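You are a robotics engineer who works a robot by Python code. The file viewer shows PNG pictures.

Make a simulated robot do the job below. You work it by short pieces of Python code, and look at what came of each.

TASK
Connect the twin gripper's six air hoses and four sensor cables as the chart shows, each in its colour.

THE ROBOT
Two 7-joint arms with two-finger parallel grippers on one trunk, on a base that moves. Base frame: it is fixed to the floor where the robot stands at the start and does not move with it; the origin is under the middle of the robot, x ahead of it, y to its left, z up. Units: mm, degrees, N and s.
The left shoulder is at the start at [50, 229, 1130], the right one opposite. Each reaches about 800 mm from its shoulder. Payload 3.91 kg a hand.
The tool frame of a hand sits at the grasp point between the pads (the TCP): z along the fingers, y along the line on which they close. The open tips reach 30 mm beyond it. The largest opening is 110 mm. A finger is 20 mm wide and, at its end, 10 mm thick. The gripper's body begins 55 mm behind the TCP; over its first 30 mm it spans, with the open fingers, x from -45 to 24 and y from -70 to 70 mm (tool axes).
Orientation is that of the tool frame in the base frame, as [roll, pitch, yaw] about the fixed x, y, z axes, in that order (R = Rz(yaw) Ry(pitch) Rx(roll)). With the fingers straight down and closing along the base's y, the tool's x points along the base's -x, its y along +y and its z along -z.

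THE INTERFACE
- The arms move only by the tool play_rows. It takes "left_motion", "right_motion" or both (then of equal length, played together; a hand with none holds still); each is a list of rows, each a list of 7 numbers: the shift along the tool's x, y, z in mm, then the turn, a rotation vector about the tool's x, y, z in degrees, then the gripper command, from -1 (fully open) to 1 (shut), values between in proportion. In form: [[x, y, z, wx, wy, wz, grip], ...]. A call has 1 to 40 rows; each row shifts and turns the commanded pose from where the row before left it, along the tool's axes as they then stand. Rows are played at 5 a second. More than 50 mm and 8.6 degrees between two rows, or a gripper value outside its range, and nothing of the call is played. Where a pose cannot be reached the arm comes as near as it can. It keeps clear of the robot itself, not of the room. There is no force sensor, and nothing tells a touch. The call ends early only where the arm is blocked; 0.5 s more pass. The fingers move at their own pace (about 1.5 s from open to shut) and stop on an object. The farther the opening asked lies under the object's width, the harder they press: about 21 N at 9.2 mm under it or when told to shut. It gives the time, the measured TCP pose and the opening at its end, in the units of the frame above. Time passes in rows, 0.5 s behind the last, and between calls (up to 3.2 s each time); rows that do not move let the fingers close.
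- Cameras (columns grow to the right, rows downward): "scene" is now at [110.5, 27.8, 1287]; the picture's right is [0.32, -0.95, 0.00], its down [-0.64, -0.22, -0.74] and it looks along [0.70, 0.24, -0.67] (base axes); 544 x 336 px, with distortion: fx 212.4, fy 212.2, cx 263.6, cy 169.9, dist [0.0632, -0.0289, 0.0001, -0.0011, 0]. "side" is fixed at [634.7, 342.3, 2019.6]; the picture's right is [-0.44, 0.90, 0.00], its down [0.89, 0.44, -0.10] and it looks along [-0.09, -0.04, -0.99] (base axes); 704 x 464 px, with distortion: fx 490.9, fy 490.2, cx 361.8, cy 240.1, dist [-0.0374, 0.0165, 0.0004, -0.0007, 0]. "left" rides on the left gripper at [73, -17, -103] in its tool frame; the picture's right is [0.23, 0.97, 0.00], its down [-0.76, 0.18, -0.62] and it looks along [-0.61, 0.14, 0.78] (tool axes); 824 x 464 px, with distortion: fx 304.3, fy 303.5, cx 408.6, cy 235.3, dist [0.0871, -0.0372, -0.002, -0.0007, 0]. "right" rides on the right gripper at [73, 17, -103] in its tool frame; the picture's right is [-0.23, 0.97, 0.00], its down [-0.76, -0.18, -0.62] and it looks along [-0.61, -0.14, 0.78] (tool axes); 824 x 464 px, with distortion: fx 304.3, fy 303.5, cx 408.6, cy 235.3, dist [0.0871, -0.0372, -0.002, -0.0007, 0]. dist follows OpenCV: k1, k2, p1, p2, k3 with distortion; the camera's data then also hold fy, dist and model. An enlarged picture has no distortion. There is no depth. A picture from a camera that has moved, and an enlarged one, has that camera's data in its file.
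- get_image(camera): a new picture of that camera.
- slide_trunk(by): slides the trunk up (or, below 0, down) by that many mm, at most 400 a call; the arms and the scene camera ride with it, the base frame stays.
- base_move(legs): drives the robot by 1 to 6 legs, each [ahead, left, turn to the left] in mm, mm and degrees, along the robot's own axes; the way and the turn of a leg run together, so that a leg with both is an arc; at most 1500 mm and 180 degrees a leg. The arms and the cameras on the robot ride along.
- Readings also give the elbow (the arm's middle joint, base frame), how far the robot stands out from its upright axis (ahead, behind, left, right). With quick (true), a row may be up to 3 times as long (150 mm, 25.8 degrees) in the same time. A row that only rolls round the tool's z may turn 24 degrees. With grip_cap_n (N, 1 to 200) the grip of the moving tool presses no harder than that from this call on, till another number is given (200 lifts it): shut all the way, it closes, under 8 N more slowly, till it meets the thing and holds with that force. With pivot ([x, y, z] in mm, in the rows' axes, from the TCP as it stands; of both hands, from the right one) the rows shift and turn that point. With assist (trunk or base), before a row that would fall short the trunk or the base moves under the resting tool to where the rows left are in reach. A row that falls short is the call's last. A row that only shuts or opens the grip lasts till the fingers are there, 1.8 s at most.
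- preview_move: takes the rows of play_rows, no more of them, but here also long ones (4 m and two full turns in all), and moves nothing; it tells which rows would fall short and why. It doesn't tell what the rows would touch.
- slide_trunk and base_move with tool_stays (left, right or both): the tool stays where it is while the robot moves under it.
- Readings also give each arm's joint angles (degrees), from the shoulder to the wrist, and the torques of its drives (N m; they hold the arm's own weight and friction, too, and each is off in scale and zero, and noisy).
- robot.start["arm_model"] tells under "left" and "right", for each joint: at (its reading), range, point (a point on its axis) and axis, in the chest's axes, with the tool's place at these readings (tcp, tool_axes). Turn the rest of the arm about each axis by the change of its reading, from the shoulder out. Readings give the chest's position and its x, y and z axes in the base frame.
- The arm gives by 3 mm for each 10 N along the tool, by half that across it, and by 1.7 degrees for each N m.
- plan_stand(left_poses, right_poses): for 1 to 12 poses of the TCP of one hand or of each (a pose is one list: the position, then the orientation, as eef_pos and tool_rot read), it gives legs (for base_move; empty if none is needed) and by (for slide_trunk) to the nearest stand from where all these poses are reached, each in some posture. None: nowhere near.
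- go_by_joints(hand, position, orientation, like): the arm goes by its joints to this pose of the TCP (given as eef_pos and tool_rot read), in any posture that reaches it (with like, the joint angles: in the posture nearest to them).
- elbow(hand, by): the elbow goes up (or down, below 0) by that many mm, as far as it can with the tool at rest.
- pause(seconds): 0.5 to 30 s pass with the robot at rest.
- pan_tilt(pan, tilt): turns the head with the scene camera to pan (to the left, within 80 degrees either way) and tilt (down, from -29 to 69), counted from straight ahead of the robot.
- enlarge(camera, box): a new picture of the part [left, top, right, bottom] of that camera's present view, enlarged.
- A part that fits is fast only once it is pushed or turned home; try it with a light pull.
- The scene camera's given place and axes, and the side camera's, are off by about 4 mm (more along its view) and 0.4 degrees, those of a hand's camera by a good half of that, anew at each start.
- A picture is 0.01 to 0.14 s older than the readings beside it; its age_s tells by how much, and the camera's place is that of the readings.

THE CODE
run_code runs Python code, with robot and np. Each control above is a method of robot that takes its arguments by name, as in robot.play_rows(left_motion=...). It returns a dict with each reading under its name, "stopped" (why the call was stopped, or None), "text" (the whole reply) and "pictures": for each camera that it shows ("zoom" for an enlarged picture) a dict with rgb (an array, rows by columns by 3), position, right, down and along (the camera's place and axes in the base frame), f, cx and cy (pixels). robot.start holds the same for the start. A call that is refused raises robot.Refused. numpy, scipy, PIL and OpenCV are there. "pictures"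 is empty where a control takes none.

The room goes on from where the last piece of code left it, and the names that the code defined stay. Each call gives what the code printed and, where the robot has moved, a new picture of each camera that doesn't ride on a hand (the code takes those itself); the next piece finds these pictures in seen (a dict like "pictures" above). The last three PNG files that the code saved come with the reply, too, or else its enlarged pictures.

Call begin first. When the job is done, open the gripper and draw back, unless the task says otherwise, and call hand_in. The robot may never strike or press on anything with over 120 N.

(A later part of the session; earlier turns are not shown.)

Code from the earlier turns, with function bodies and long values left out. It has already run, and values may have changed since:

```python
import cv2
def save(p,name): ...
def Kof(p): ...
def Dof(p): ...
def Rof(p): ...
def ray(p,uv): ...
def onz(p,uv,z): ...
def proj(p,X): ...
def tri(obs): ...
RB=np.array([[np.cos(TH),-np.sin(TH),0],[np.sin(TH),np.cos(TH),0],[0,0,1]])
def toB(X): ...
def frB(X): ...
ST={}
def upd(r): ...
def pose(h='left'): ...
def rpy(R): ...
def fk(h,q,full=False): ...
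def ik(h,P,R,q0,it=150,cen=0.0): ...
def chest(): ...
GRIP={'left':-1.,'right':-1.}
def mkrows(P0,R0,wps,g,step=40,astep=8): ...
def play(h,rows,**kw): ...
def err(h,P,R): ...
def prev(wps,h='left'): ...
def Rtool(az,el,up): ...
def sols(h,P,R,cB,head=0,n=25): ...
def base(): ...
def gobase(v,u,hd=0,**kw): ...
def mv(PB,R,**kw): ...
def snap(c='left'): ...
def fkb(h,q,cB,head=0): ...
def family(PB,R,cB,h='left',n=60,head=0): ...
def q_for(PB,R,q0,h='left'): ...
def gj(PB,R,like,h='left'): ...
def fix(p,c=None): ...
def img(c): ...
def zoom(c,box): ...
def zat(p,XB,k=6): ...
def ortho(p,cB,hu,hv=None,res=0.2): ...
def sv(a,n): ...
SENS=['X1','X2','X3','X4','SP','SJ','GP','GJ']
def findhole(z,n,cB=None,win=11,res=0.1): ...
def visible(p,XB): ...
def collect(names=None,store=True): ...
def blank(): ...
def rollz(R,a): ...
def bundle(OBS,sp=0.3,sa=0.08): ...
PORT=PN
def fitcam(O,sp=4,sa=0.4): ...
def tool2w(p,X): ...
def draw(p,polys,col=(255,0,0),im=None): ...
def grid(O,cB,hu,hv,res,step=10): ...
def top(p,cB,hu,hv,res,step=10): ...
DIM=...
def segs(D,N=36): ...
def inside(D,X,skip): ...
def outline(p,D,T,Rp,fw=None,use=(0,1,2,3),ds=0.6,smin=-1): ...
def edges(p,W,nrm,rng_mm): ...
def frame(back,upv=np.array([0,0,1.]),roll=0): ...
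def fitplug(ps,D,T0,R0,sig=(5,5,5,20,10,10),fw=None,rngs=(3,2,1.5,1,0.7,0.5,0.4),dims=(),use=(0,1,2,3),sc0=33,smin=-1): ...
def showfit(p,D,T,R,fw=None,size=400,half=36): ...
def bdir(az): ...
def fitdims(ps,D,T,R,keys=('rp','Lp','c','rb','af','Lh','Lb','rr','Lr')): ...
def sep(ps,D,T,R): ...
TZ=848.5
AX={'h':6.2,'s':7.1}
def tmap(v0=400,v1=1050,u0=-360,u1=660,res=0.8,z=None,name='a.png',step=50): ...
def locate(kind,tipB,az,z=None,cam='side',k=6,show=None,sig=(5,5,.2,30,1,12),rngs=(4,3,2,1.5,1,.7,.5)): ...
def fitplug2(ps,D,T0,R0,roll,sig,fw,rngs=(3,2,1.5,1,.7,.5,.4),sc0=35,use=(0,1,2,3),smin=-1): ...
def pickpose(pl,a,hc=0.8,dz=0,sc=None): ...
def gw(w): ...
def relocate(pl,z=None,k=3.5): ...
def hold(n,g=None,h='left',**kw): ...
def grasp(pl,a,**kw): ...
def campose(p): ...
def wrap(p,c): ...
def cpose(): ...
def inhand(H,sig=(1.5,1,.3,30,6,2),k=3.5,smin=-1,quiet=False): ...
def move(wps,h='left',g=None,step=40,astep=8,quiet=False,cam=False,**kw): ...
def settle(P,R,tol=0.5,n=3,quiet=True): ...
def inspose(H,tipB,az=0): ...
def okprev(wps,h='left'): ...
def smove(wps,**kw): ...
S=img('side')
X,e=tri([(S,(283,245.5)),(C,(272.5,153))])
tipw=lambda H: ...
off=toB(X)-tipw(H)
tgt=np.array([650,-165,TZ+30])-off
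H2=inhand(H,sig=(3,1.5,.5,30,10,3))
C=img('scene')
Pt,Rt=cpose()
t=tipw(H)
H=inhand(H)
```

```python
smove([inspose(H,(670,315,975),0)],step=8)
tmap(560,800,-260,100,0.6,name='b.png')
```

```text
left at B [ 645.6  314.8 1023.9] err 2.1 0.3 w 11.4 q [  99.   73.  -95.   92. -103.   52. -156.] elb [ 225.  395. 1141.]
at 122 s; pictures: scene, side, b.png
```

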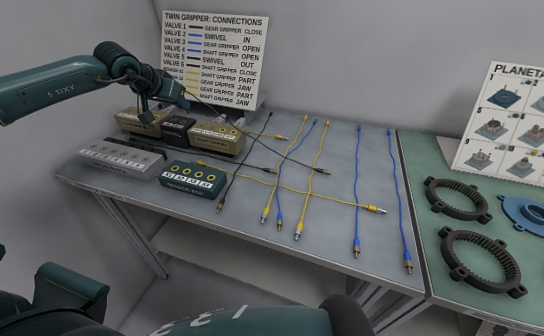

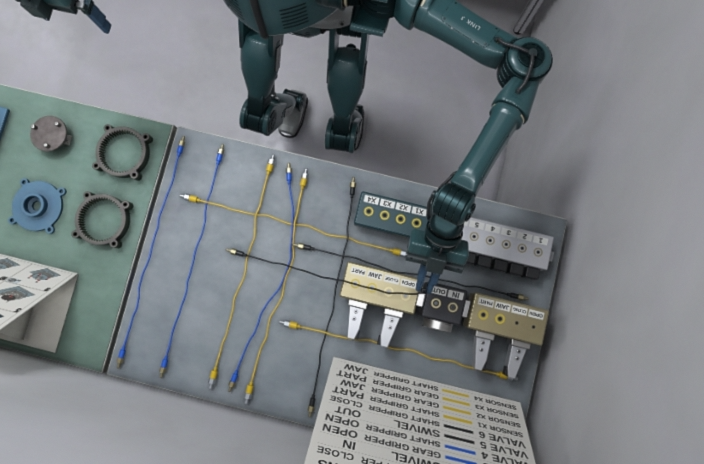

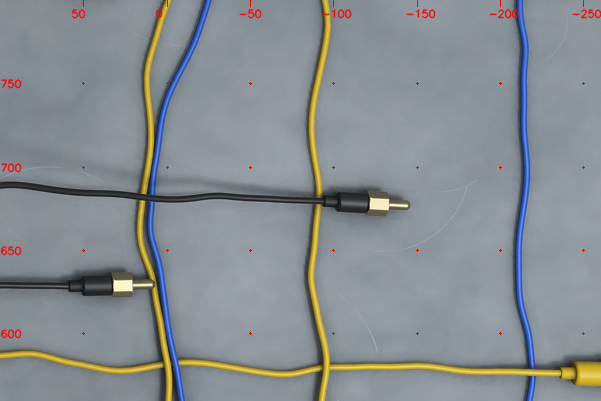

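```python
def seeport(n,L=None):
    L=L or img('left');z=zat(L,PORT[n],5);h=findhole(z,n,win=6)
    if h is None: print('port not seen');return None,z
    o,d=ray(z,proj(z,frB(h[0])));X=frB(PORT[n]);Xc=o+d*((X-o)@d)
    print('port',n,'seen off by',toB(Xc)-PORT[n]);return toB(Xc),z
def circ(cB,r,N=48):
    a=np.linspace(0,2*np.pi,N);return frB(np.c_[cB[0]+r*np.cos(a),cB[1]+r*np.sin(a),np.full(N,cB[2])])
def crop(p,XB,half,size=360,im=None):
    im=p['rgb'] if im is None else im
    X=frB(XB);c=proj(p,X);sc=p['f']/((X-p['position'])@Rof(p)[:,2]);k=size/(2*half*sc)
    return cv2.warpAffine(im,np.array([[k,0,size/2-k*c[0]],[0,k,size/2-k*c[1]]]),(size,size),flags=cv2.INTER_CUBIC)
def sidecheck(H,n):
    Pt,Rt=cpose();T=Pt+Rt@H['T'];R=Rt@H['R'];S=img('side');z=zat(S,toB(T+R[:,0]*20),6);z['tool']=(Pt,Rt)
    return showfit(z,DIM[H['kind']],T,R,ST['left_width'],half=22,size=360),z
smove([inspose(H,PORT['SC']+[0,0,35],0),inspose(H,PORT['SC']+[0,0,8],0)],step=10)
settle(*inspose(H,PORT['SC']+[0,0,8],0),quiet=False)
H=inhand(H);X,z=seeport('SC');im,zs=sidecheck(H,'SC')
sv(np.hstack([H['im'],crop(z,PORT['SC']+[0,0,5],18,im=draw(z,[circ(PORT['SC'],3.5)])),im]),'a.png')
```

```text
left at B [666.2 250.  984.9] err 1.5 0.2 w 11.4 q [  96.   66.  -99.   95. -114.   48. -141.] elb [ 261.  378. 1136.]
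settled [-0.8  -0.41  0.04] [ 0.45 -0.18  0.27] 3
in hand: change [-0.02  0.   -0.03 -1.94 -0.08 -0.07] q 0.92 tip [17.1  -0.26 50.11] axis [0.7  0.01 0.71] w 11.4
port SC seen off by [ 0.27 -0.21  0.47]
at 126 s; pictures: scene, side, a.png
```

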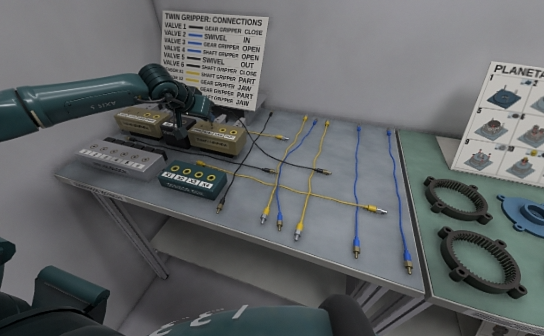

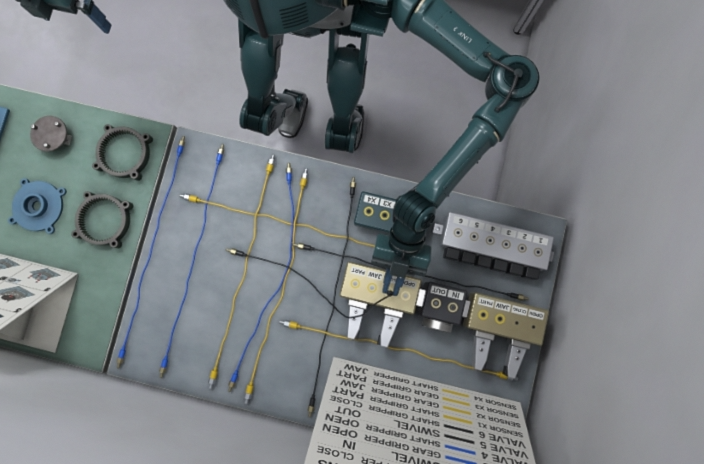

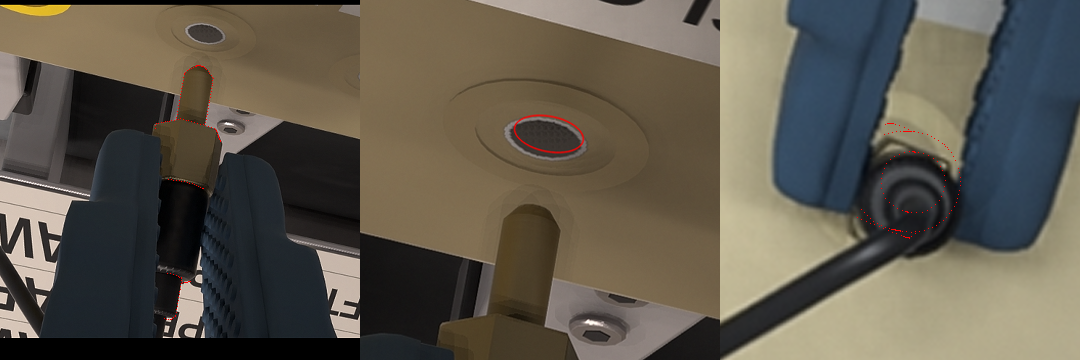

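```python
def twoview(H,n=None,quiet=False):
    L=img('left');Pt,Rt=L['tool'];D=DIM[H['kind']];T=Rt@H['T']+Pt;Rf=Rt@H['R'];up=np.cross(Rf[:,0],Rt[:,1]);R0=frame(Rf[:,0],up*np.sign(up@Rt[:,0]))
    ro=np.degrees(np.arctan2(Rf[:,1]@R0[:,2],Rf[:,1]@R0[:,1]));fw=ST['left_width']
    p=zat(L,toB(T+Rf[:,0]*22),3.5);s=zat(img('side'),toB(T+Rf[:,0]*25),6);s['tool']=p['tool']
    # side camera alone: shift in the plug's cross plane
    best=None
    for a in(-2,0,2):
        for b in(-1,1):
            Ti,Ri,q,x=fitplug2([s],D,T+R0[:,2]*a+R0[:,1]*b,R0,ro,(.01,2,3,3,.01,.01),None,rngs=(1.5,1,.7,.5),use=(1,2,3))
            if best is None or q>best[2]:best=(Ti,Ri,q)
    Ti,Ri,q=best;d=toB(Ti-T)
    if not quiet: print('side view: plug off by',d,'q %.2f'%q)
    return d,q,showfit(s,D,Ti,Ri,None,half=22,size=360),s
d,q,im,s=twoview(H)
Pt,Rt=cpose();T=Pt+Rt@H['T'];R=Rt@H['R'];print(toB(T))
cB=toB(T+R[:,0]*43.7);O=top(s,cB,14,14,0.06,step=5);cB2=toB(T+R[:,0]*51.7);print(cB,cB2)
O=cv2.resize(O,(360,360),interpolation=cv2.INTER_AREA) if False else O
sv(im,'a.png');sv(O,'b.png')
```

```text
side view: plug off by [ 2.29  0.91 -0.01] q 0.42
[688.66 250.5  936.51]
[688.81 250.75 980.21] [688.83 250.79 988.21]
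at 126 s; pictures: a.png, b.png
```

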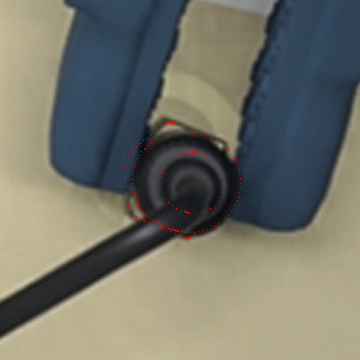

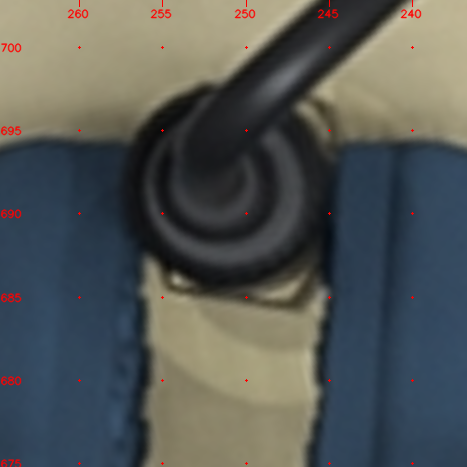

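```python
def applyside(H,d):
    L=img('left');Pt,Rt=L['tool'];c=Pt+Rt@(H['T']+H['R'][:,0]*25);r=c-L['position'];r/=np.linalg.norm(r)
    f=Rt[:,2].copy();f[2]=0;f/=np.linalg.norm(f);k=(frB(d)@f)/(r@f)
    H=dict(H,T=H['T']+Rt.T@(r*k));print('depth change %.2f'%k);return inhand(H,sig=(1.5,1,.2,30,1.5,2))
def rel(dB,step=3,quiet=True):
    P,R=pose();return play('left',mkrows(P,R,[(P+frB(dB),R)],GRIP['left'],step))
def tipnow(H): Pt,Rt=cpose();return toB(Pt+Rt@H['T'])
H=applyside(H,np.array([2.4,0.5,0]))
P,R=inspose(H,PORT['SC']+[0,0,5],0);move((P,R),cam=True,step=3,quiet=True)
H=inhand(H,sig=(1.5,1,.2,30,1.5,2));X,z=seeport('SC');d,q,im,s=twoview(H);print('tip rel',tipnow(H)-X)
sv(np.hstack([H['im'],im]),'a.png')
```

```text
depth change 2.53
in hand: change [-0.12  0.04  0.02 -0.35  0.93  0.18] q 0.94 tip [16.41 -0.05 52.  ] axis [0.71 0.   0.7 ] w 11.4
in hand: change [0.03 0.03 0.01 1.59 0.16 0.06] q 0.91 tip [16.46 -0.06 51.9 ] axis [0.71 0.   0.7 ] w 11.4
port SC seen off by [ 0.37 -0.78  0.56]
side view: plug off by [ 0.61 -0.21 -0.  ] q 0.49
tip rel [-0.29 -0.58  4.56]
at 127 s; pictures: scene, side, a.png
```

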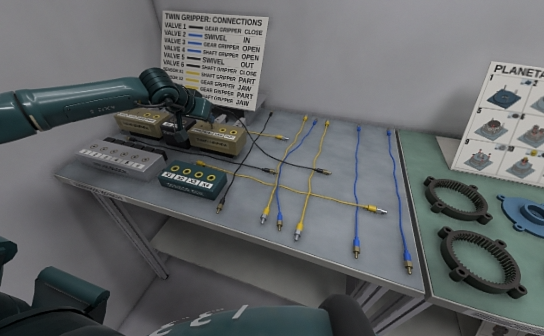

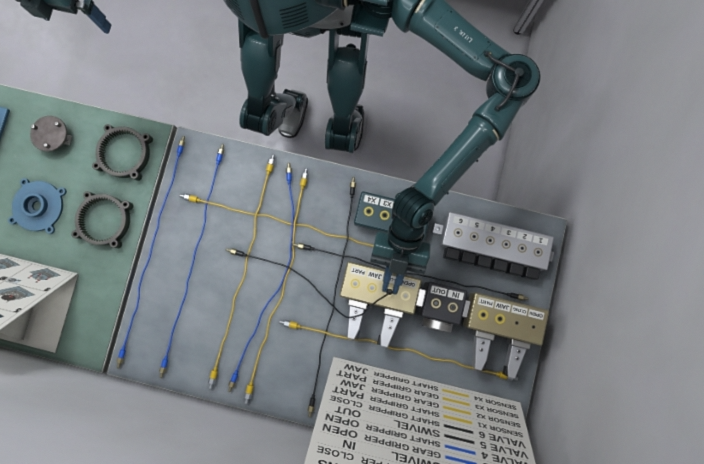

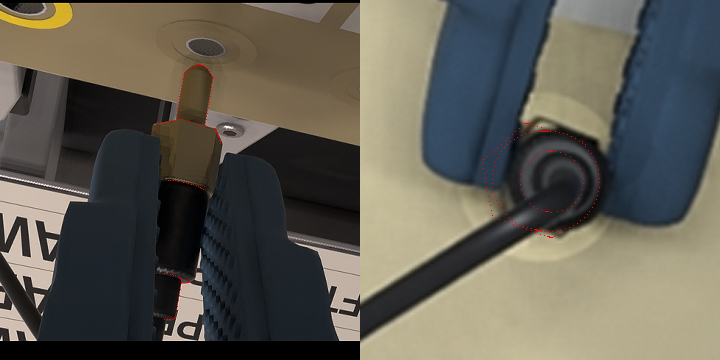

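```python
def state(H,n,X=None,quiet=False):
    X=PORT[n] if X is None else X
    t=tipnow(H);dep=max(0,X[2]-t[2]);H2=inhand(H,sig=(2,1,.2,30,3,2),smin=dep+0.5 if dep>0 else -1,quiet=True)
    Pt,Rt=H2['p']['tool'];t2=toB(Pt+Rt@H2['T']);ax=toB(Rt@H2['R'][:,0])
    if not quiet: print('tip rel',t2-X,'tilt',np.degrees(ax[:2]),'slip',H2['x'][[0,1,4,5]],'q %.2f'%H2['q'],'w',ST['left_width'])
    return H2,t2-X
rel([0,0.5,0]);ims=[]
for dz in(-4,-3,-3,-3):
    rel([0,0,dz],step=1.5);H2,t=state(H,'SC',X);ims.append(H2['im'])
    if np.abs(H2['x'][[0,4]]).max()>2.5: break
sv(np.hstack(ims),'a.png')
```

```text
tip rel [-0.26  0.37  1.63] tilt [0.2 0.1] slip [ 0.02 -0.01  0.16  0.01] q 0.88 w 11.4
tip rel [-1.42  0.95 -1.97] tilt [0.84 0.16] slip [ 0.04 -0.    0.83  0.06] q 0.94 w 11.4
tip rel [-0.72  1.56 -4.74] tilt [0.86 0.17] slip [0.08 0.   0.92 0.05] q 0.97 w 11.4
tip rel [-1.35  0.31 -4.32] tilt [0.65 0.05] slip [0.08 0.02 1.01 0.07] q 0.97 w 11.4
at 130 s; pictures: scene, side, a.png
```

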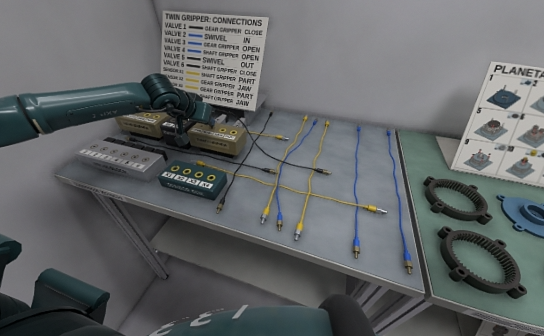

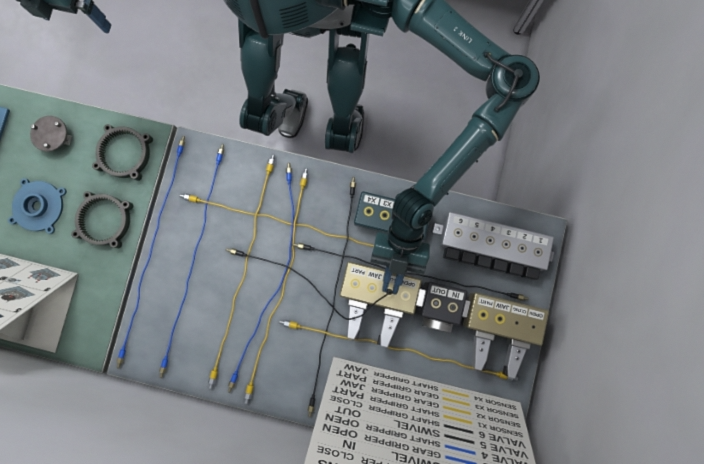

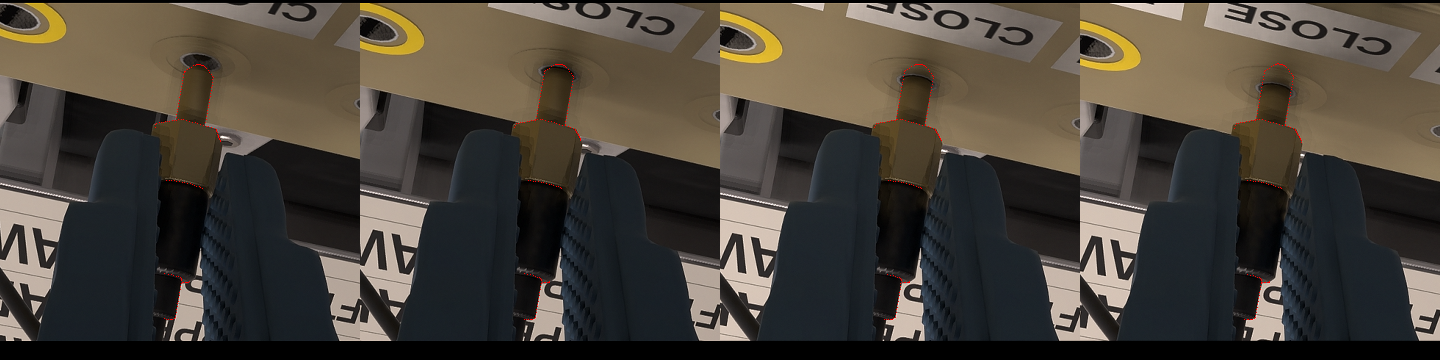

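```python
def labelpatch(L,n):
    cB=PORT[n]+[-24,0,0];z=zat(L,cB+[8,0,0],3);return ortho(z,cB,22,16,0.1).astype('f4').mean(2),z
def mkref(n):
    L=img('left');z=zat(L,PORT[n],5);h=findhole(z,n,win=6)
    if h is None: return None
    return dict(n=n,patch=labelpatch(L,n)[0],hole=h[0])
def portray(ref,L):
    n=ref['n'];O,z=labelpatch(L,n);T=ref['patch'][70:-70,50:-50]
    m=cv2.matchTemplate(O,T,cv2.TM_CCOEFF_NORMED);i,j=np.unravel_index(m.argmax(),m.shape)
    # label shift -> camera error -> port ray
    sh=np.array([-(i-70)*0.1,-(j-50)*0.1,0]);lab=PORT[n]+[-24,0,0]+(ref['hole']-PORT[n]);C=toB(L['position'])
    r=(lab+sh-C);r/=np.linalg.norm(r);e=sh-r*(sh@r)
    return ref['hole']+e,m.max()
def gauge(H,ref,dep=0,quiet=False):
    H2=inhand(H,sig=(2,1,.2,30,2,2),smin=dep+1 if dep>0 else -1,quiet=True);L=img('left');Pt,Rt=L['tool']
    X,m=portray(ref,L);o=L['position'];d=frB(X)-o;d/=np.linalg.norm(d);T=Pt+Rt@H2['T'];a=Rt@H2['R'][:,0]
    s,t=np.linalg.lstsq(np.c_[a,-d],o-T,rcond=None)[0];lat=toB(o+d*t-(T+a*s))
    if not quiet: print('depth %.1f'%s,'hole-axis',lat,'match %.2f'%m,'tilt',np.degrees(toB(a)[:2]),'slip',H2['x'][[0,1,4,5]],'q %.2f'%H2['q'],'w',ST['left_width'])
    return H2,s,lat
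# reference from the neighbour hole, as this port is now covered
L=img('left');h=findhole(zat(L,PORT['SJ'],5),'SJ',win=6);print(h)
ref=dict(n='SC',patch=labelpatch(L,'SC')[0],hole=PORT['SC']+h[0]-PORT['SJ'])
H2,s,lat=gauge(H,ref,6);ims=[]
for dz in(-3,-3,-2):
    rel([0,0,dz],step=1.5);H2,s,lat=gauge(H,ref,s+2);ims.append(H2['im'])
    if np.abs(H2['x'][[0,4]]).max()>3: break
sv(np.hstack(ims),'a.png')
```

```text
None
Traceback (most recent call last):
  File "code39", line 23, in <module>
    ref=dict(n='SC',patch=labelpatch(L,'SC')[0],hole=PORT['SC']+h[0]-PORT['SJ'])
                                                                ~^^^
TypeError: 'NoneType' object is not subscriptable
at 130 s; pictures: 399_zoom.png, 400_zoom.png
```

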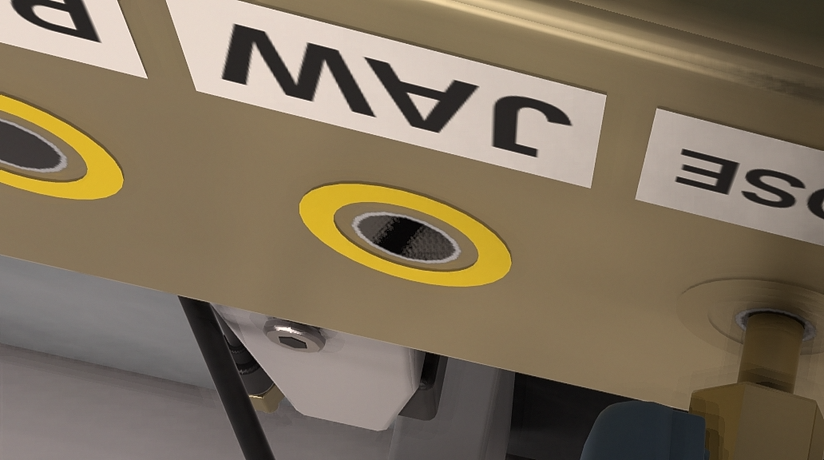

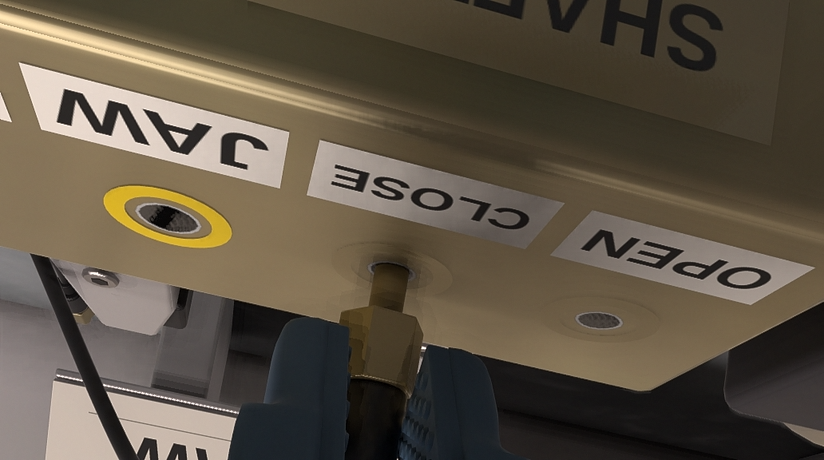

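```python
def findrim(z,n,win=7,res=0.1):
    cB=PORT[n];r=(4.6 if n in SENS else 3.5)+0.3
    O=ortho(z,cB,win+6,res=res).astype('f4');g=np.log(O[...,2]+10);g2=np.log(O.max(2)+10)
    k=int((r+1.5)/res);yy,xx=np.mgrid[-k:k+1,-k:k+1];rr=np.hypot(xx,yy)*res
    rim=np.abs(rr-r)<0.25;inn=(rr<r-0.45)&(rr>r-1.2);out=(rr>r+0.45)&(rr<r+1.2)
    T=(rim/rim.sum()-0.7*inn/inn.sum()-0.3*out/out.sum()).astype('f4');sc=cv2.filter2D(g,-1,T)
    m=int(6/res);sc[:m]=-9;sc[-m:]=-9;sc[:,:m]=-9;sc[:,-m:]=-9
    i,j=np.unravel_index(sc.argmax(),sc.shape);c0=(O.shape[0]-1)/2
    if sc[i,j]<0.2: return None
    return np.array([cB[0]-(i-c0)*res,cB[1]-(j-c0)*res,cB[2]]),sc[i,j]
for n in('SO','SJ','SP'):
    z=zat(L,PORT[n],5);h=findrim(z,n);print(n,h and (h[0]-PORT[n],h[1]))
h=findrim(zat(L,PORT['SO'],5),'SO')
ref=dict(n='SC',patch=labelpatch(L,'SC')[0],hole=PORT['SC']+h[0]-PORT['SO'])
H2,s,lat=gauge(H,ref,6);ims=[]
for dz in(-3,-3,-2):
    rel([0,0,dz],step=1.5);H2,s,lat=gauge(H,ref,s+2);ims.append(H2['im'])
    if np.abs(H2['x'][[0,4]]).max()>3: break
sv(np.hstack(ims),'a.png')
```

```text
SO (array([2.7, 0.7, 0. ]), np.float32(0.49698004))
SJ (array([ 2.4, -0.7,  0. ]), np.float32(0.8454503))
SP (array([ 2.2, -1.3,  0. ]), np.float32(0.6491182))
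depth 5.3 hole-axis [-0.08  0.68  0.  ] match 1.00 tilt [ 0.36 -0.01] slip [0.08 0.02 0.72 0.01] q 0.96 w 11.4
depth 8.0 hole-axis [-0.08  0.67 -0.  ] match 0.97 tilt [0.28 0.05] slip [0.07 0.05 0.74 0.01] q 0.95 w 11.4
depth 9.0 hole-axis [-0.08  0.64  0.  ] match 0.96 tilt [-0.18 -0.22] slip [ 0.08  0.06  0.68 -0.25] q 0.96 w 11.4
depth 9.4 hole-axis [-0.06  0.49  0.  ] match 0.99 tilt [-0.32 -0.34] slip [ 0.07  0.05  0.65 -0.26] q 0.97 w 11.4
at 131 s; pictures: scene, side, a.png
```

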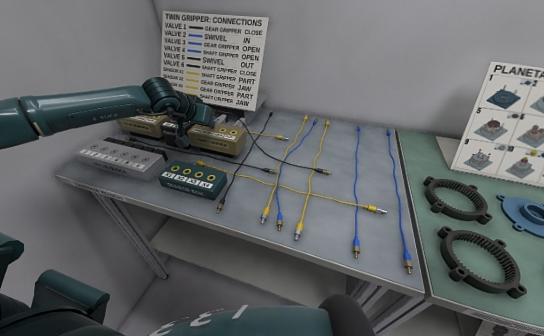

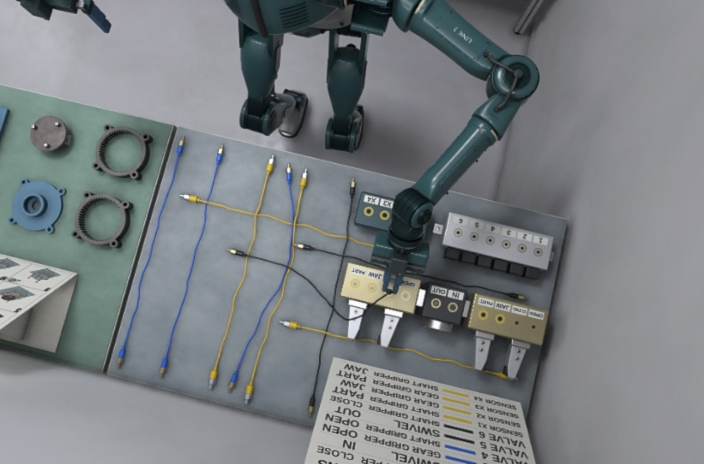

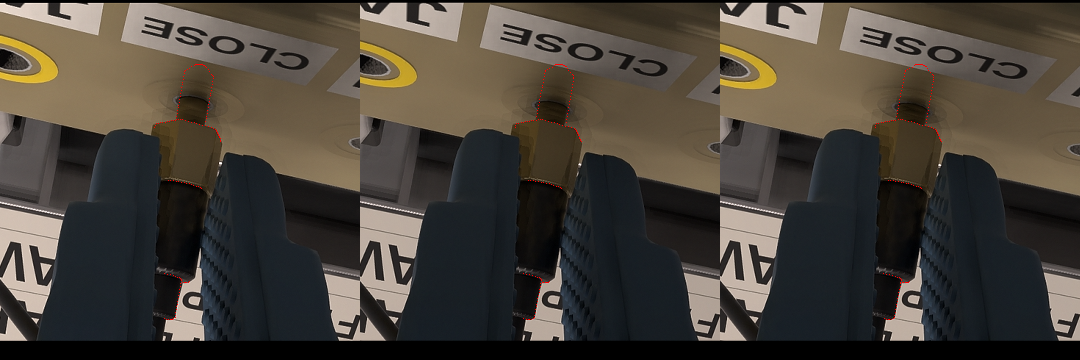

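```python
def wrist_force(tau0=None):
    c,Rc=chest();p,R,pts,axs=fk('left',ST['left_joint angles'],True);X=p+R@np.array([0,0,35.])
    J=np.cross(axs,X-pts)@Rc.T/1000;tau=np.array(ST['left_joint torques']);return tau,J@RB
tau,J=wrist_force();print(tau);print(J*10)
for dz in(-1.5,-1.5,-1.5):
    rel([0,0.15,dz],step=1.5);H2,s,lat=gauge(H,ref,s+1);print(ST['left_joint torques']);ims.append(H2['im'])
    if np.abs(H2['x'][[0,4]]).max()>2 or s>13: break
sv(np.hstack(ims[-3:]),'a.png')
```

```text
[ 4.5  -0.31  3.38  1.04  0.64  0.32  0.05]
[[ 1.83 -0.    5.72]
 [-1.49  5.62 -0.07]
 [ 1.72 -0.83  4.68]
 [-1.39 -4.47 -0.15]
 [-0.76 -1.16 -0.8 ]
 [-1.13  1.55 -1.18]
 [-0.    0.   -0.  ]]
depth 9.9 hole-axis [-0.08  0.67  0.  ] match 0.95 tilt [-0.47 -0.42] slip [ 0.09  0.07  0.63 -0.36] q 0.96 w 11.4
[3.92, -1.13, 2.88, 0.26, 0.63, 0.39, -0.03]
depth 10.2 hole-axis [-0.08  0.68  0.01] match 0.95 tilt [-0.46 -0.59] slip [ 0.09  0.08  0.69 -0.34] q 0.92 w 11.4
[3.83, -1.12, 2.23, 0.5, 0.62, 0.57, 0.0]
depth 10.7 hole-axis [-0.08  0.64  0.01] match 0.93 tilt [-0.39 -0.55] slip [ 0.09  0.04  0.77 -0.4 ] q 0.93 w 11.4
[2.66, 0.2, 1.75, 0.15, 0.6, 0.65, 0.01]
at 134 s; pictures: scene, side, a.png
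```

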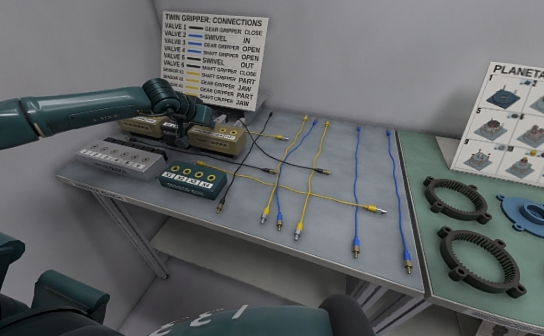

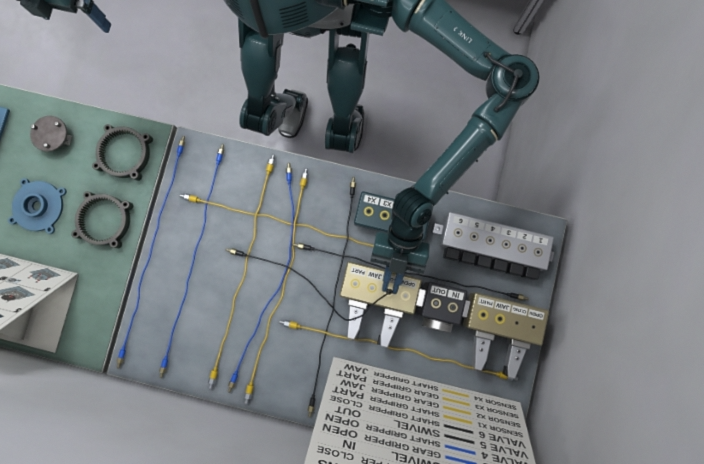

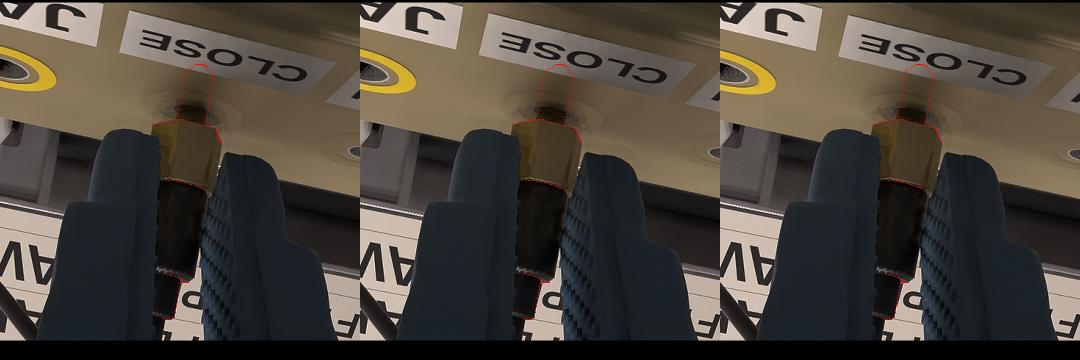

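```python
for dz in(-2,-2,-2,-2):
    rel([0,0.2,dz],step=1.5);H2,s,lat=gauge(H,ref,s+1);print(ST['left_joint torques']);ims.append(H2['im'])
    if np.abs(H2['x'][[0,4]]).max()>2 or s>13: break
sv(np.hstack(ims[-3:]),'a.png')
```

```text
depth 14.3 hole-axis [-0.09  0.71  0.01] match 0.96 tilt [-0.52 -0.61] slip [ 0.13  0.01  0.65 -0.49] q 0.89 w 11.4
[3.74, 0.14, 2.61, 0.4, 0.66, 0.64, -0.04]
at 135 s; pictures: scene, side, a.png
```

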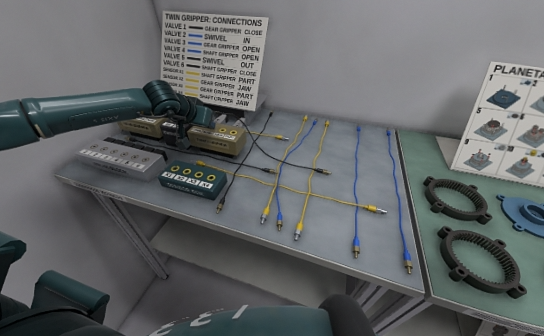

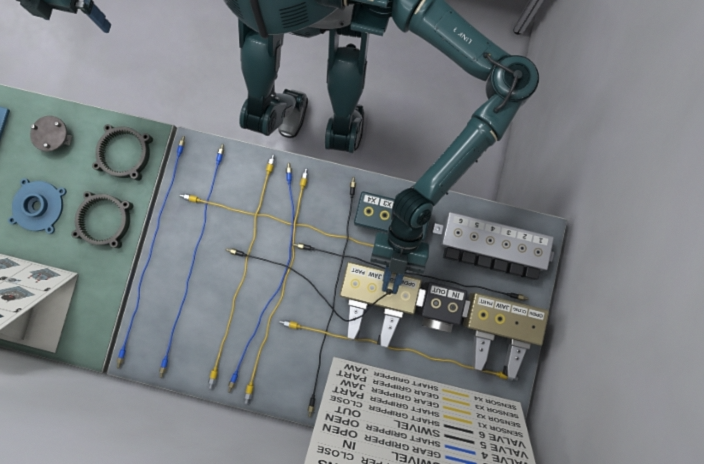

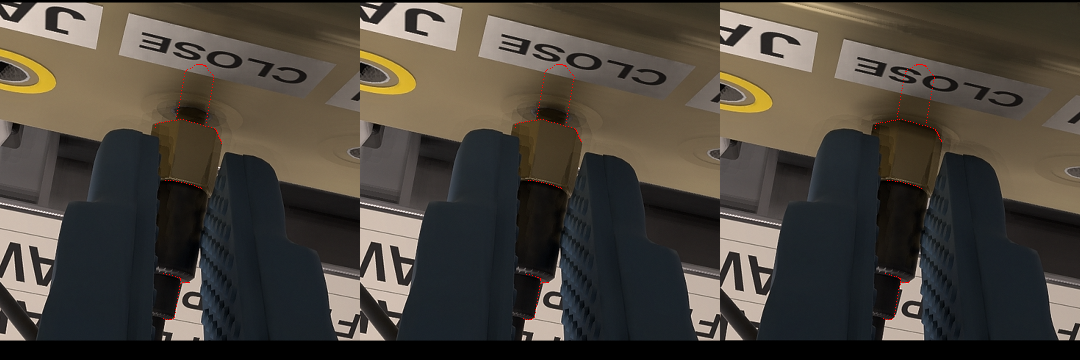

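```python
for dz in(7,3,3):
    rel([0,0,dz],step=2);H2,s,lat=gauge(H,ref,s);print(ST['left_joint torques'])
    if s<13.3: break
im=H2['im'];sv(im,'a.png')
```

```text
depth 14.3 hole-axis [-0.1   0.83  0.  ] match 0.96 tilt [-0.15 -0.05] slip [ 0.2  -0.08  0.07 -0.04] q 0.87 w 11.4
[9.73, 0.75, 6.63, -1.03, -0.18, 0.16, -0.1]
depth 14.3 hole-axis [-0.1   0.84 -0.  ] match 0.96 tilt [0.11 0.15] slip [ 0.17 -0.05  0.02  0.19] q 0.79 w 11.4
[12.2, 2.0, 8.9, -0.99, -0.62, -0.21, -0.09]
depth 14.4 hole-axis [-0.08  0.67 -0.  ] match 0.96 tilt [0.64 0.24] slip [ 0.22  0.04 -0.04  0.24] q 0.87 w 11.4
[14.47, 1.63, 10.57, -1.39, -0.98, -0.51, -0.1]
at 138 s; pictures: scene, side, a.png
```

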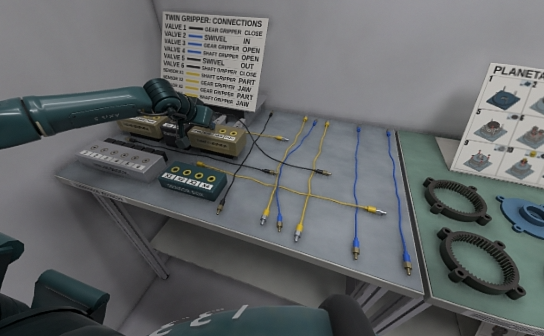

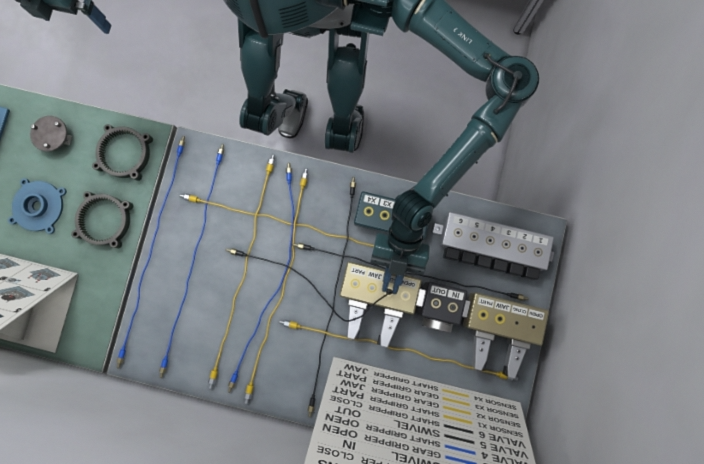

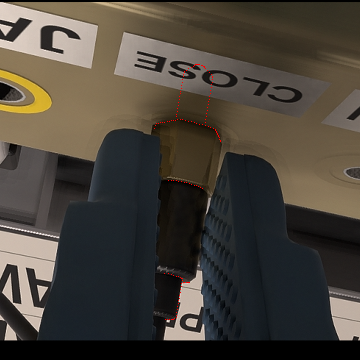

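```python
def release(w=24,back=25,up=70):
    hold(1,g=gw(w));hold(1);P,R=pose();f=R[:,2].copy();f[2]=0;f/=np.linalg.norm(f)
    move([(P-f*back+[0,0,12],R),(P-f*(back+25)+[0,0,up],R)],step=12,quiet=True)
rel([0,0,-5],step=2);release()
C=img('scene');save(zat(C,(660,200,930),3),'b.png')
pl=locate('h',(678,-146),-93);sv(pl['im'],'a.png')
P,R=pickpose(pl,48,dz=20,sc=36.5);print(toB(P));prev([(frB((560,50,1080)),Rtool(-45,90,True)),(P+[0,0,70],R),(P,R)])
```

```text
plug tip [ 677.24 -145.5   854.5 ] az -92.6 pitch -0.3 q 0.71
[678.9  -95.82 898.3 ]
every row is in reach
at 142 s; pictures: scene, side, b.png, a.png
```

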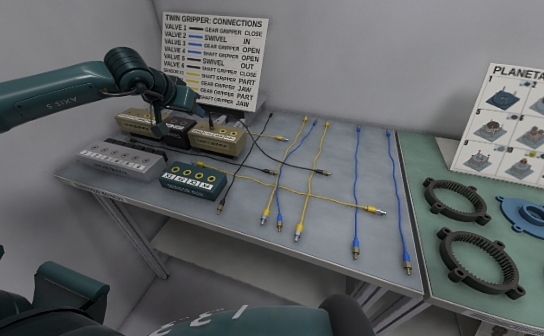

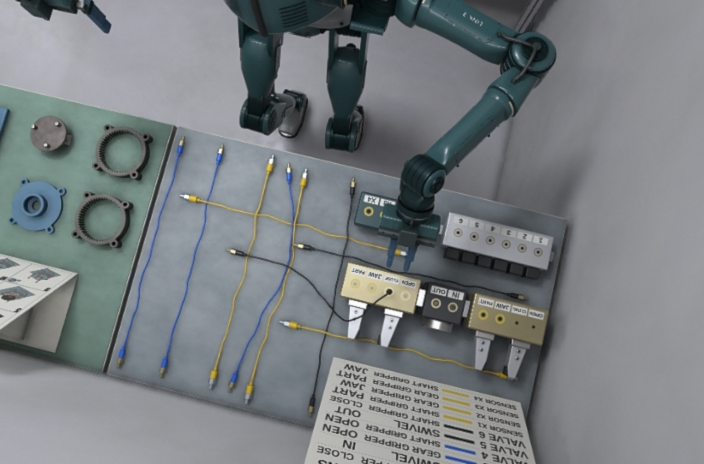

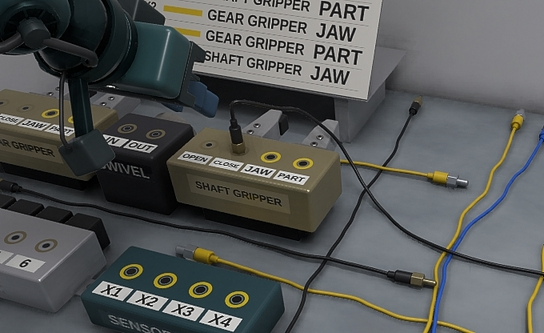

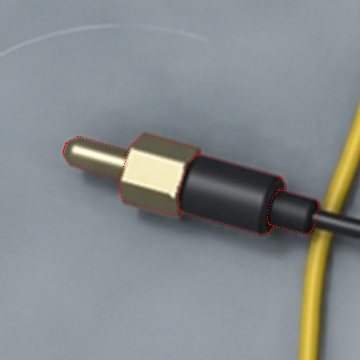

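```python
def grasp(pl,a,**kw):
    P,R=pickpose(pl,a,**kw)
    move((P+[0,0,4],R),step=10,quiet=True,cam=True)
    # average the two pose readings for the last bit
    pc,Rc_=cpose();pt,_=pose();p0=(pc+pt)/2
    p1=relocate(pl,z=toB(pl['T'])[2]-AX[pl['kind']]);P,R=pickpose(p1,a,**kw);p0[:2]=pc[:2]
    play('left',mkrows(p0,Rc_,[(P,R)],GRIP['left'],2));print('down',toB(cpose()[0]-P),toB(pose()[0]-P))
    hold(1,g=1.);hold(2)
    p2=relocate(p1,z=toB(pl['T'])[2]-AX[pl['kind']]);Pt,Rt=cpose()
    H=dict(kind=pl['kind'],T=Rt.T@(p2['T']-Pt),R=Rt.T@p2['R'],a=a,im=p2['im']);print('width',ST['left_width'],'in hand tip',H['T'],'axis',-H['R'][:,0],'corner margin %.1f'%margin(H));return H
def margin(H):
    d=-H['R'][:,0];c=np.array([-10,0,30.])-H['T'];return float(c[2]*d[0]-c[0]*d[2])
smove([(frB((560,50,1080)),Rtool(-45,90,True)),(P+[0,0,70],R),(P,R)],g=gw(30))
pl=relocate(pl);H=grasp(pl,48,sc=36.5,hc=0.3);im0=H['im']
P,R=pose();move((P+[0,0,50],R),step=12)
H=inhand(H);sv(np.hstack([pl['im'],im0,H['im']]),'a.png')
```

```text
left at B [683.4 -95.7 897.5] err 4.6 0.3 w 30.2 q [ 76.  13. -74.  42. -69.  72. -72.] elb [ 415.  154. 1058.]
plug tip [ 678.7  -145.59  854.77] az -92.3 pitch 0.1 q 0.82
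plug tip [ 677.67 -144.46  854.84] az -92.2 pitch 0.1 q 0.78
down [ 0.55 -1.93  1.63] [ 0.57 -0.78  0.22]
plug tip [ 677.73 -143.07  854.84] az -92.4 pitch 0.1 q 0.75
width 11.1 in hand tip [20.45 -0.15 51.26] axis [ 0.74 -0.    0.67] corner margin 4.5
left at B [679.1 -95.3 926.4] err 1.9 0.1 w 11.0 q [ 78.  15. -74.  46. -69.  73. -68.] elb [ 416.  164. 1068.]
in hand: change [ 0.11  0.11  0.03 -0.46  0.78  0.31] q 0.75 tip [20.71 -0.23 50.81] axis [ 0.75 -0.01  0.66] w 11.0
at 152 s; pictures: scene, side, a.png
```

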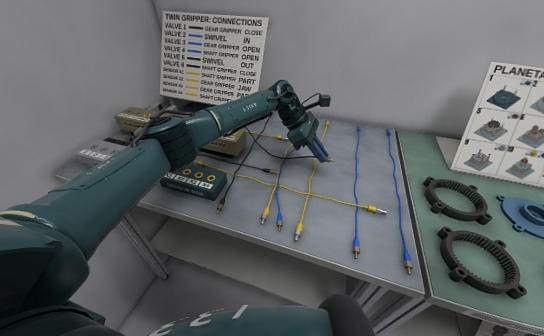

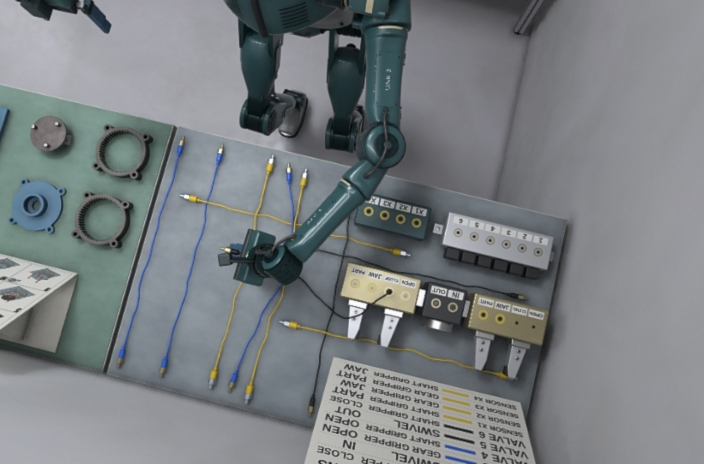

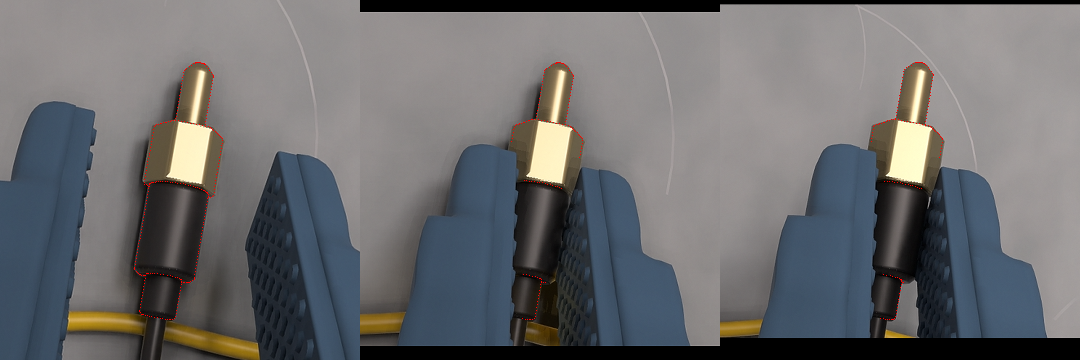

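```python
smove([(frB((640,-60,1030)),Rtool(-90,75,True)),(frB((580,60,1120)),Rtool(60,80,False)),inspose(H,(530,260,1170),10),inspose(H,(520,340,1130),0)],step=20)
C=img('scene');save(zat(C,(600,280,980),2.5),'b.png')
H=inhand(H);sv(H['im'],'a.png')
```

```text
left at B [ 496.   339.6 1180.5] err 1.7 0.3 w 11.0 q [ 128.   93.  -92.  112.  -94.   78. -161.] elb [ 119.  413. 1134.]
in hand: change [-0.19  0.01  0.02 -1.62 -0.33  0.07] q 0.78 tip [20.72 -0.27 51.07] axis [ 0.75 -0.01  0.66] w 11.0
at 159 s; pictures: scene, side, b.png, a.png
```

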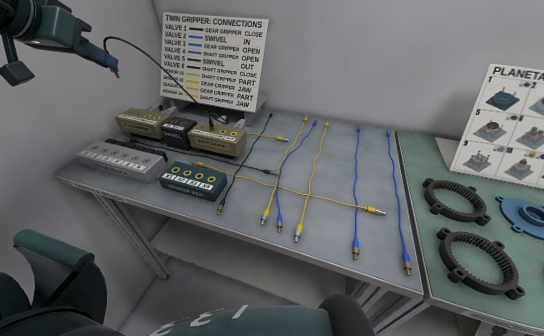

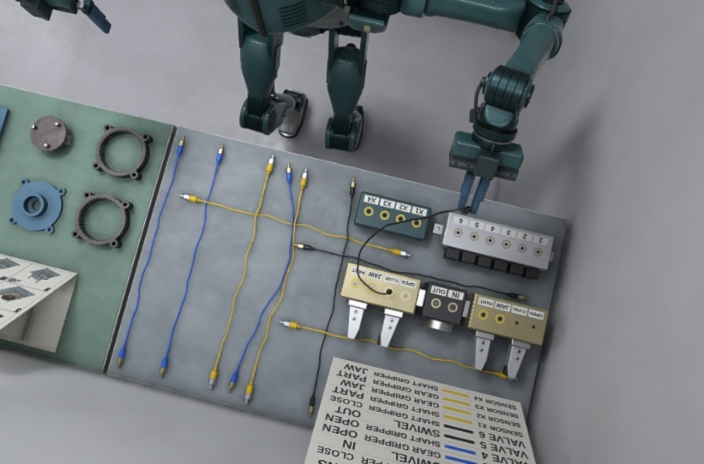

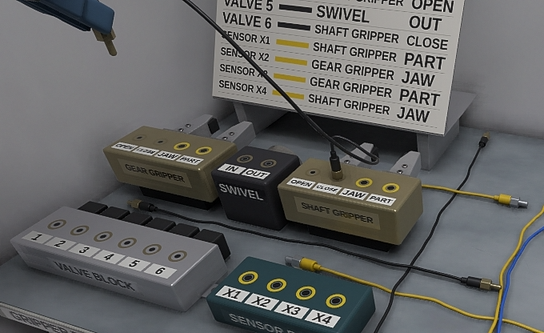

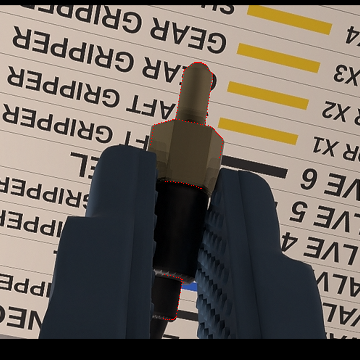

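```python
smove([inspose(H,(470,450,1080),12),inspose(H,(470,480,1000),15)],step=15)
C=img('scene');a=zat(C,(600,300,950),2.5)['rgb']
smove([inspose(H,PORT['V6']+[-10,20,50],5),inspose(H,PORT['V6']+[0,0,25],0)],step=12)
C=img('scene');sv(np.hstack([a,zat(C,(600,300,950),2.5)['rgb']]),'b.png')
```

```text
left at B [ 445.9  472.9 1049.9] err 0.9 0.1 w 11.0 q [ 124.  114. -103.  109. -106.   64. -169.] elb [  31.  395. 1069.]
left at B [493.7 380.1 967.2] err 1.9 0.3 w 11.0 q [ 121.  109. -120.  114. -108.   45. -169.] elb [  51.  401. 1079.]
at 166 s; pictures: scene, side, b.png
```

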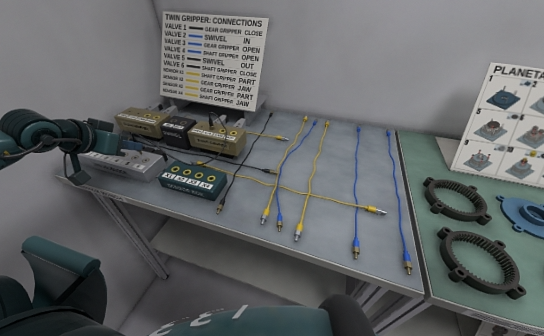

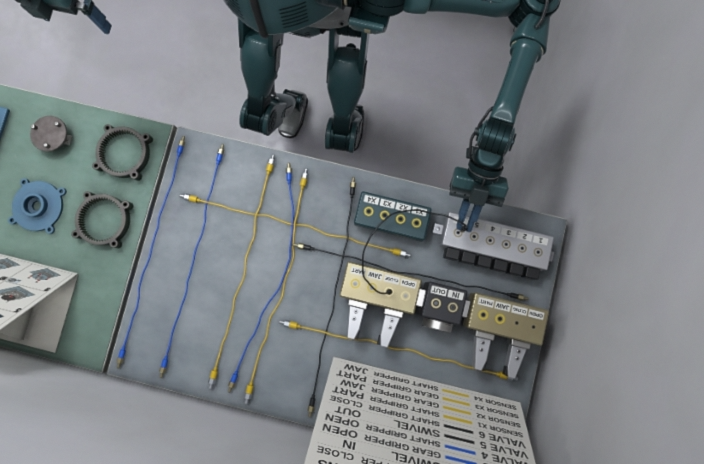

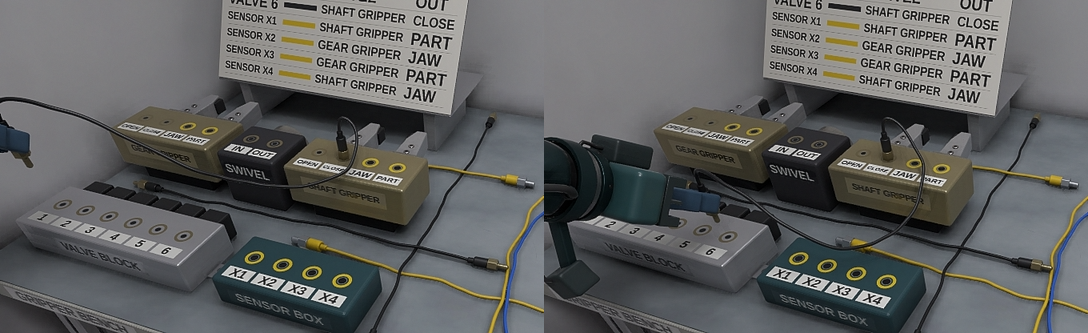

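```python
def seeport(n,L=None,quiet=False):
    L=L or img('left');z=zat(L,PORT[n],5);h=findhole(z,n,win=7) or findrim(z,n)
    if h is None: print('port not seen');return None,z,None
    o,d=ray(z,proj(z,frB(h[0])));X=frB(PORT[n]);Xc=o+d*((X-o)@d)
    if not quiet: print('port',n,'seen off by',toB(Xc)-PORT[n],'score %.2f'%h[1])
    return toB(Xc),z,h[0]
def topview(H,n):
    """plug body's top as seen by the overhead camera; returns its bench position and a picture"""
    Pt,Rt=cpose();D=DIM[H['kind']];T=Rt@H['T']+Pt;Rf=Rt@H['R'];up=np.cross(Rf[:,0],Rt[:,1]);R0=frame(Rf[:,0],up*np.sign(up@Rt[:,0]))
    ro=np.degrees(np.arctan2(Rf[:,1]@R0[:,2],Rf[:,1]@R0[:,1]));s=zat(img('side'),toB(T+Rf[:,0]*25),6);s['tool']=(Pt,Rt);best=None
    for a in(-2.5,-1,0,1,2.5):
        Ti,Ri,q,x=fitplug2([s],D,T+R0[:,2]*a,R0,ro,(.01,.7,2,3,.01,.01),None,rngs=(1.2,.8,.6,.5),use=(1,2,3))
        if best is None or q>best[2]:best=(Ti,Ri,q)
    Ti,Ri,q=best;return toB(Ti-T),q,showfit(s,D,Ti,Ri,None,half=16,size=360),toB(Ti)
def align(H,n,az=0,h=8,side=True):
    P,R=inspose(H,PORT[n]+[0,0,h],az);move((P,R),step=8,quiet=True,cam=True)
    H=inhand(H,sig=(1.5,1,.2,30,4,2));X,z,hole=seeport(n);t=tipnow(H);ims=[H['im']]
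    print('tip rel (hand cam)',t-(PORT[n] if X is None else X),'margin %.1f'%margin(H))
    ims.append(crop(z,PORT[n]+[0,0,3],16,im=draw(z,[circ(hole,4.6 if n in SENS else 3.5)]) if hole is not None else None))
    d,q,im,ts=topview(H,n);print('top view: tip rel',ts-PORT[n],'vs kinematics',d,'q %.2f'%q);ims.append(im)
    sv(np.hstack(ims),'a.png')
    return dict(H=H,n=n,az=az,X=X,hole=hole,t=t,ts=ts,d=d,ref=dict(n=n,patch=labelpatch(img('left'),n)[0],hole=hole if hole is not None else PORT[n]))
AL=align(H,'V6',8)
```

```text
in hand: change [-0.07 -0.01  0.   -0.93 -0.31  0.  ] q 0.83 tip [20.65 -0.28 51.25] axis [ 0.75 -0.01  0.67] w 11.0
port V6 seen off by [0.59 0.08 1.24] score 0.74
tip rel (hand cam) [-1.9  -1.1   8.47] margin 4.6
top view: tip rel [-2.17 -1.15  9.71] vs kinematics [-0.86 -0.14  0.  ] q 0.46
at 167 s; pictures: scene, side, a.png
```

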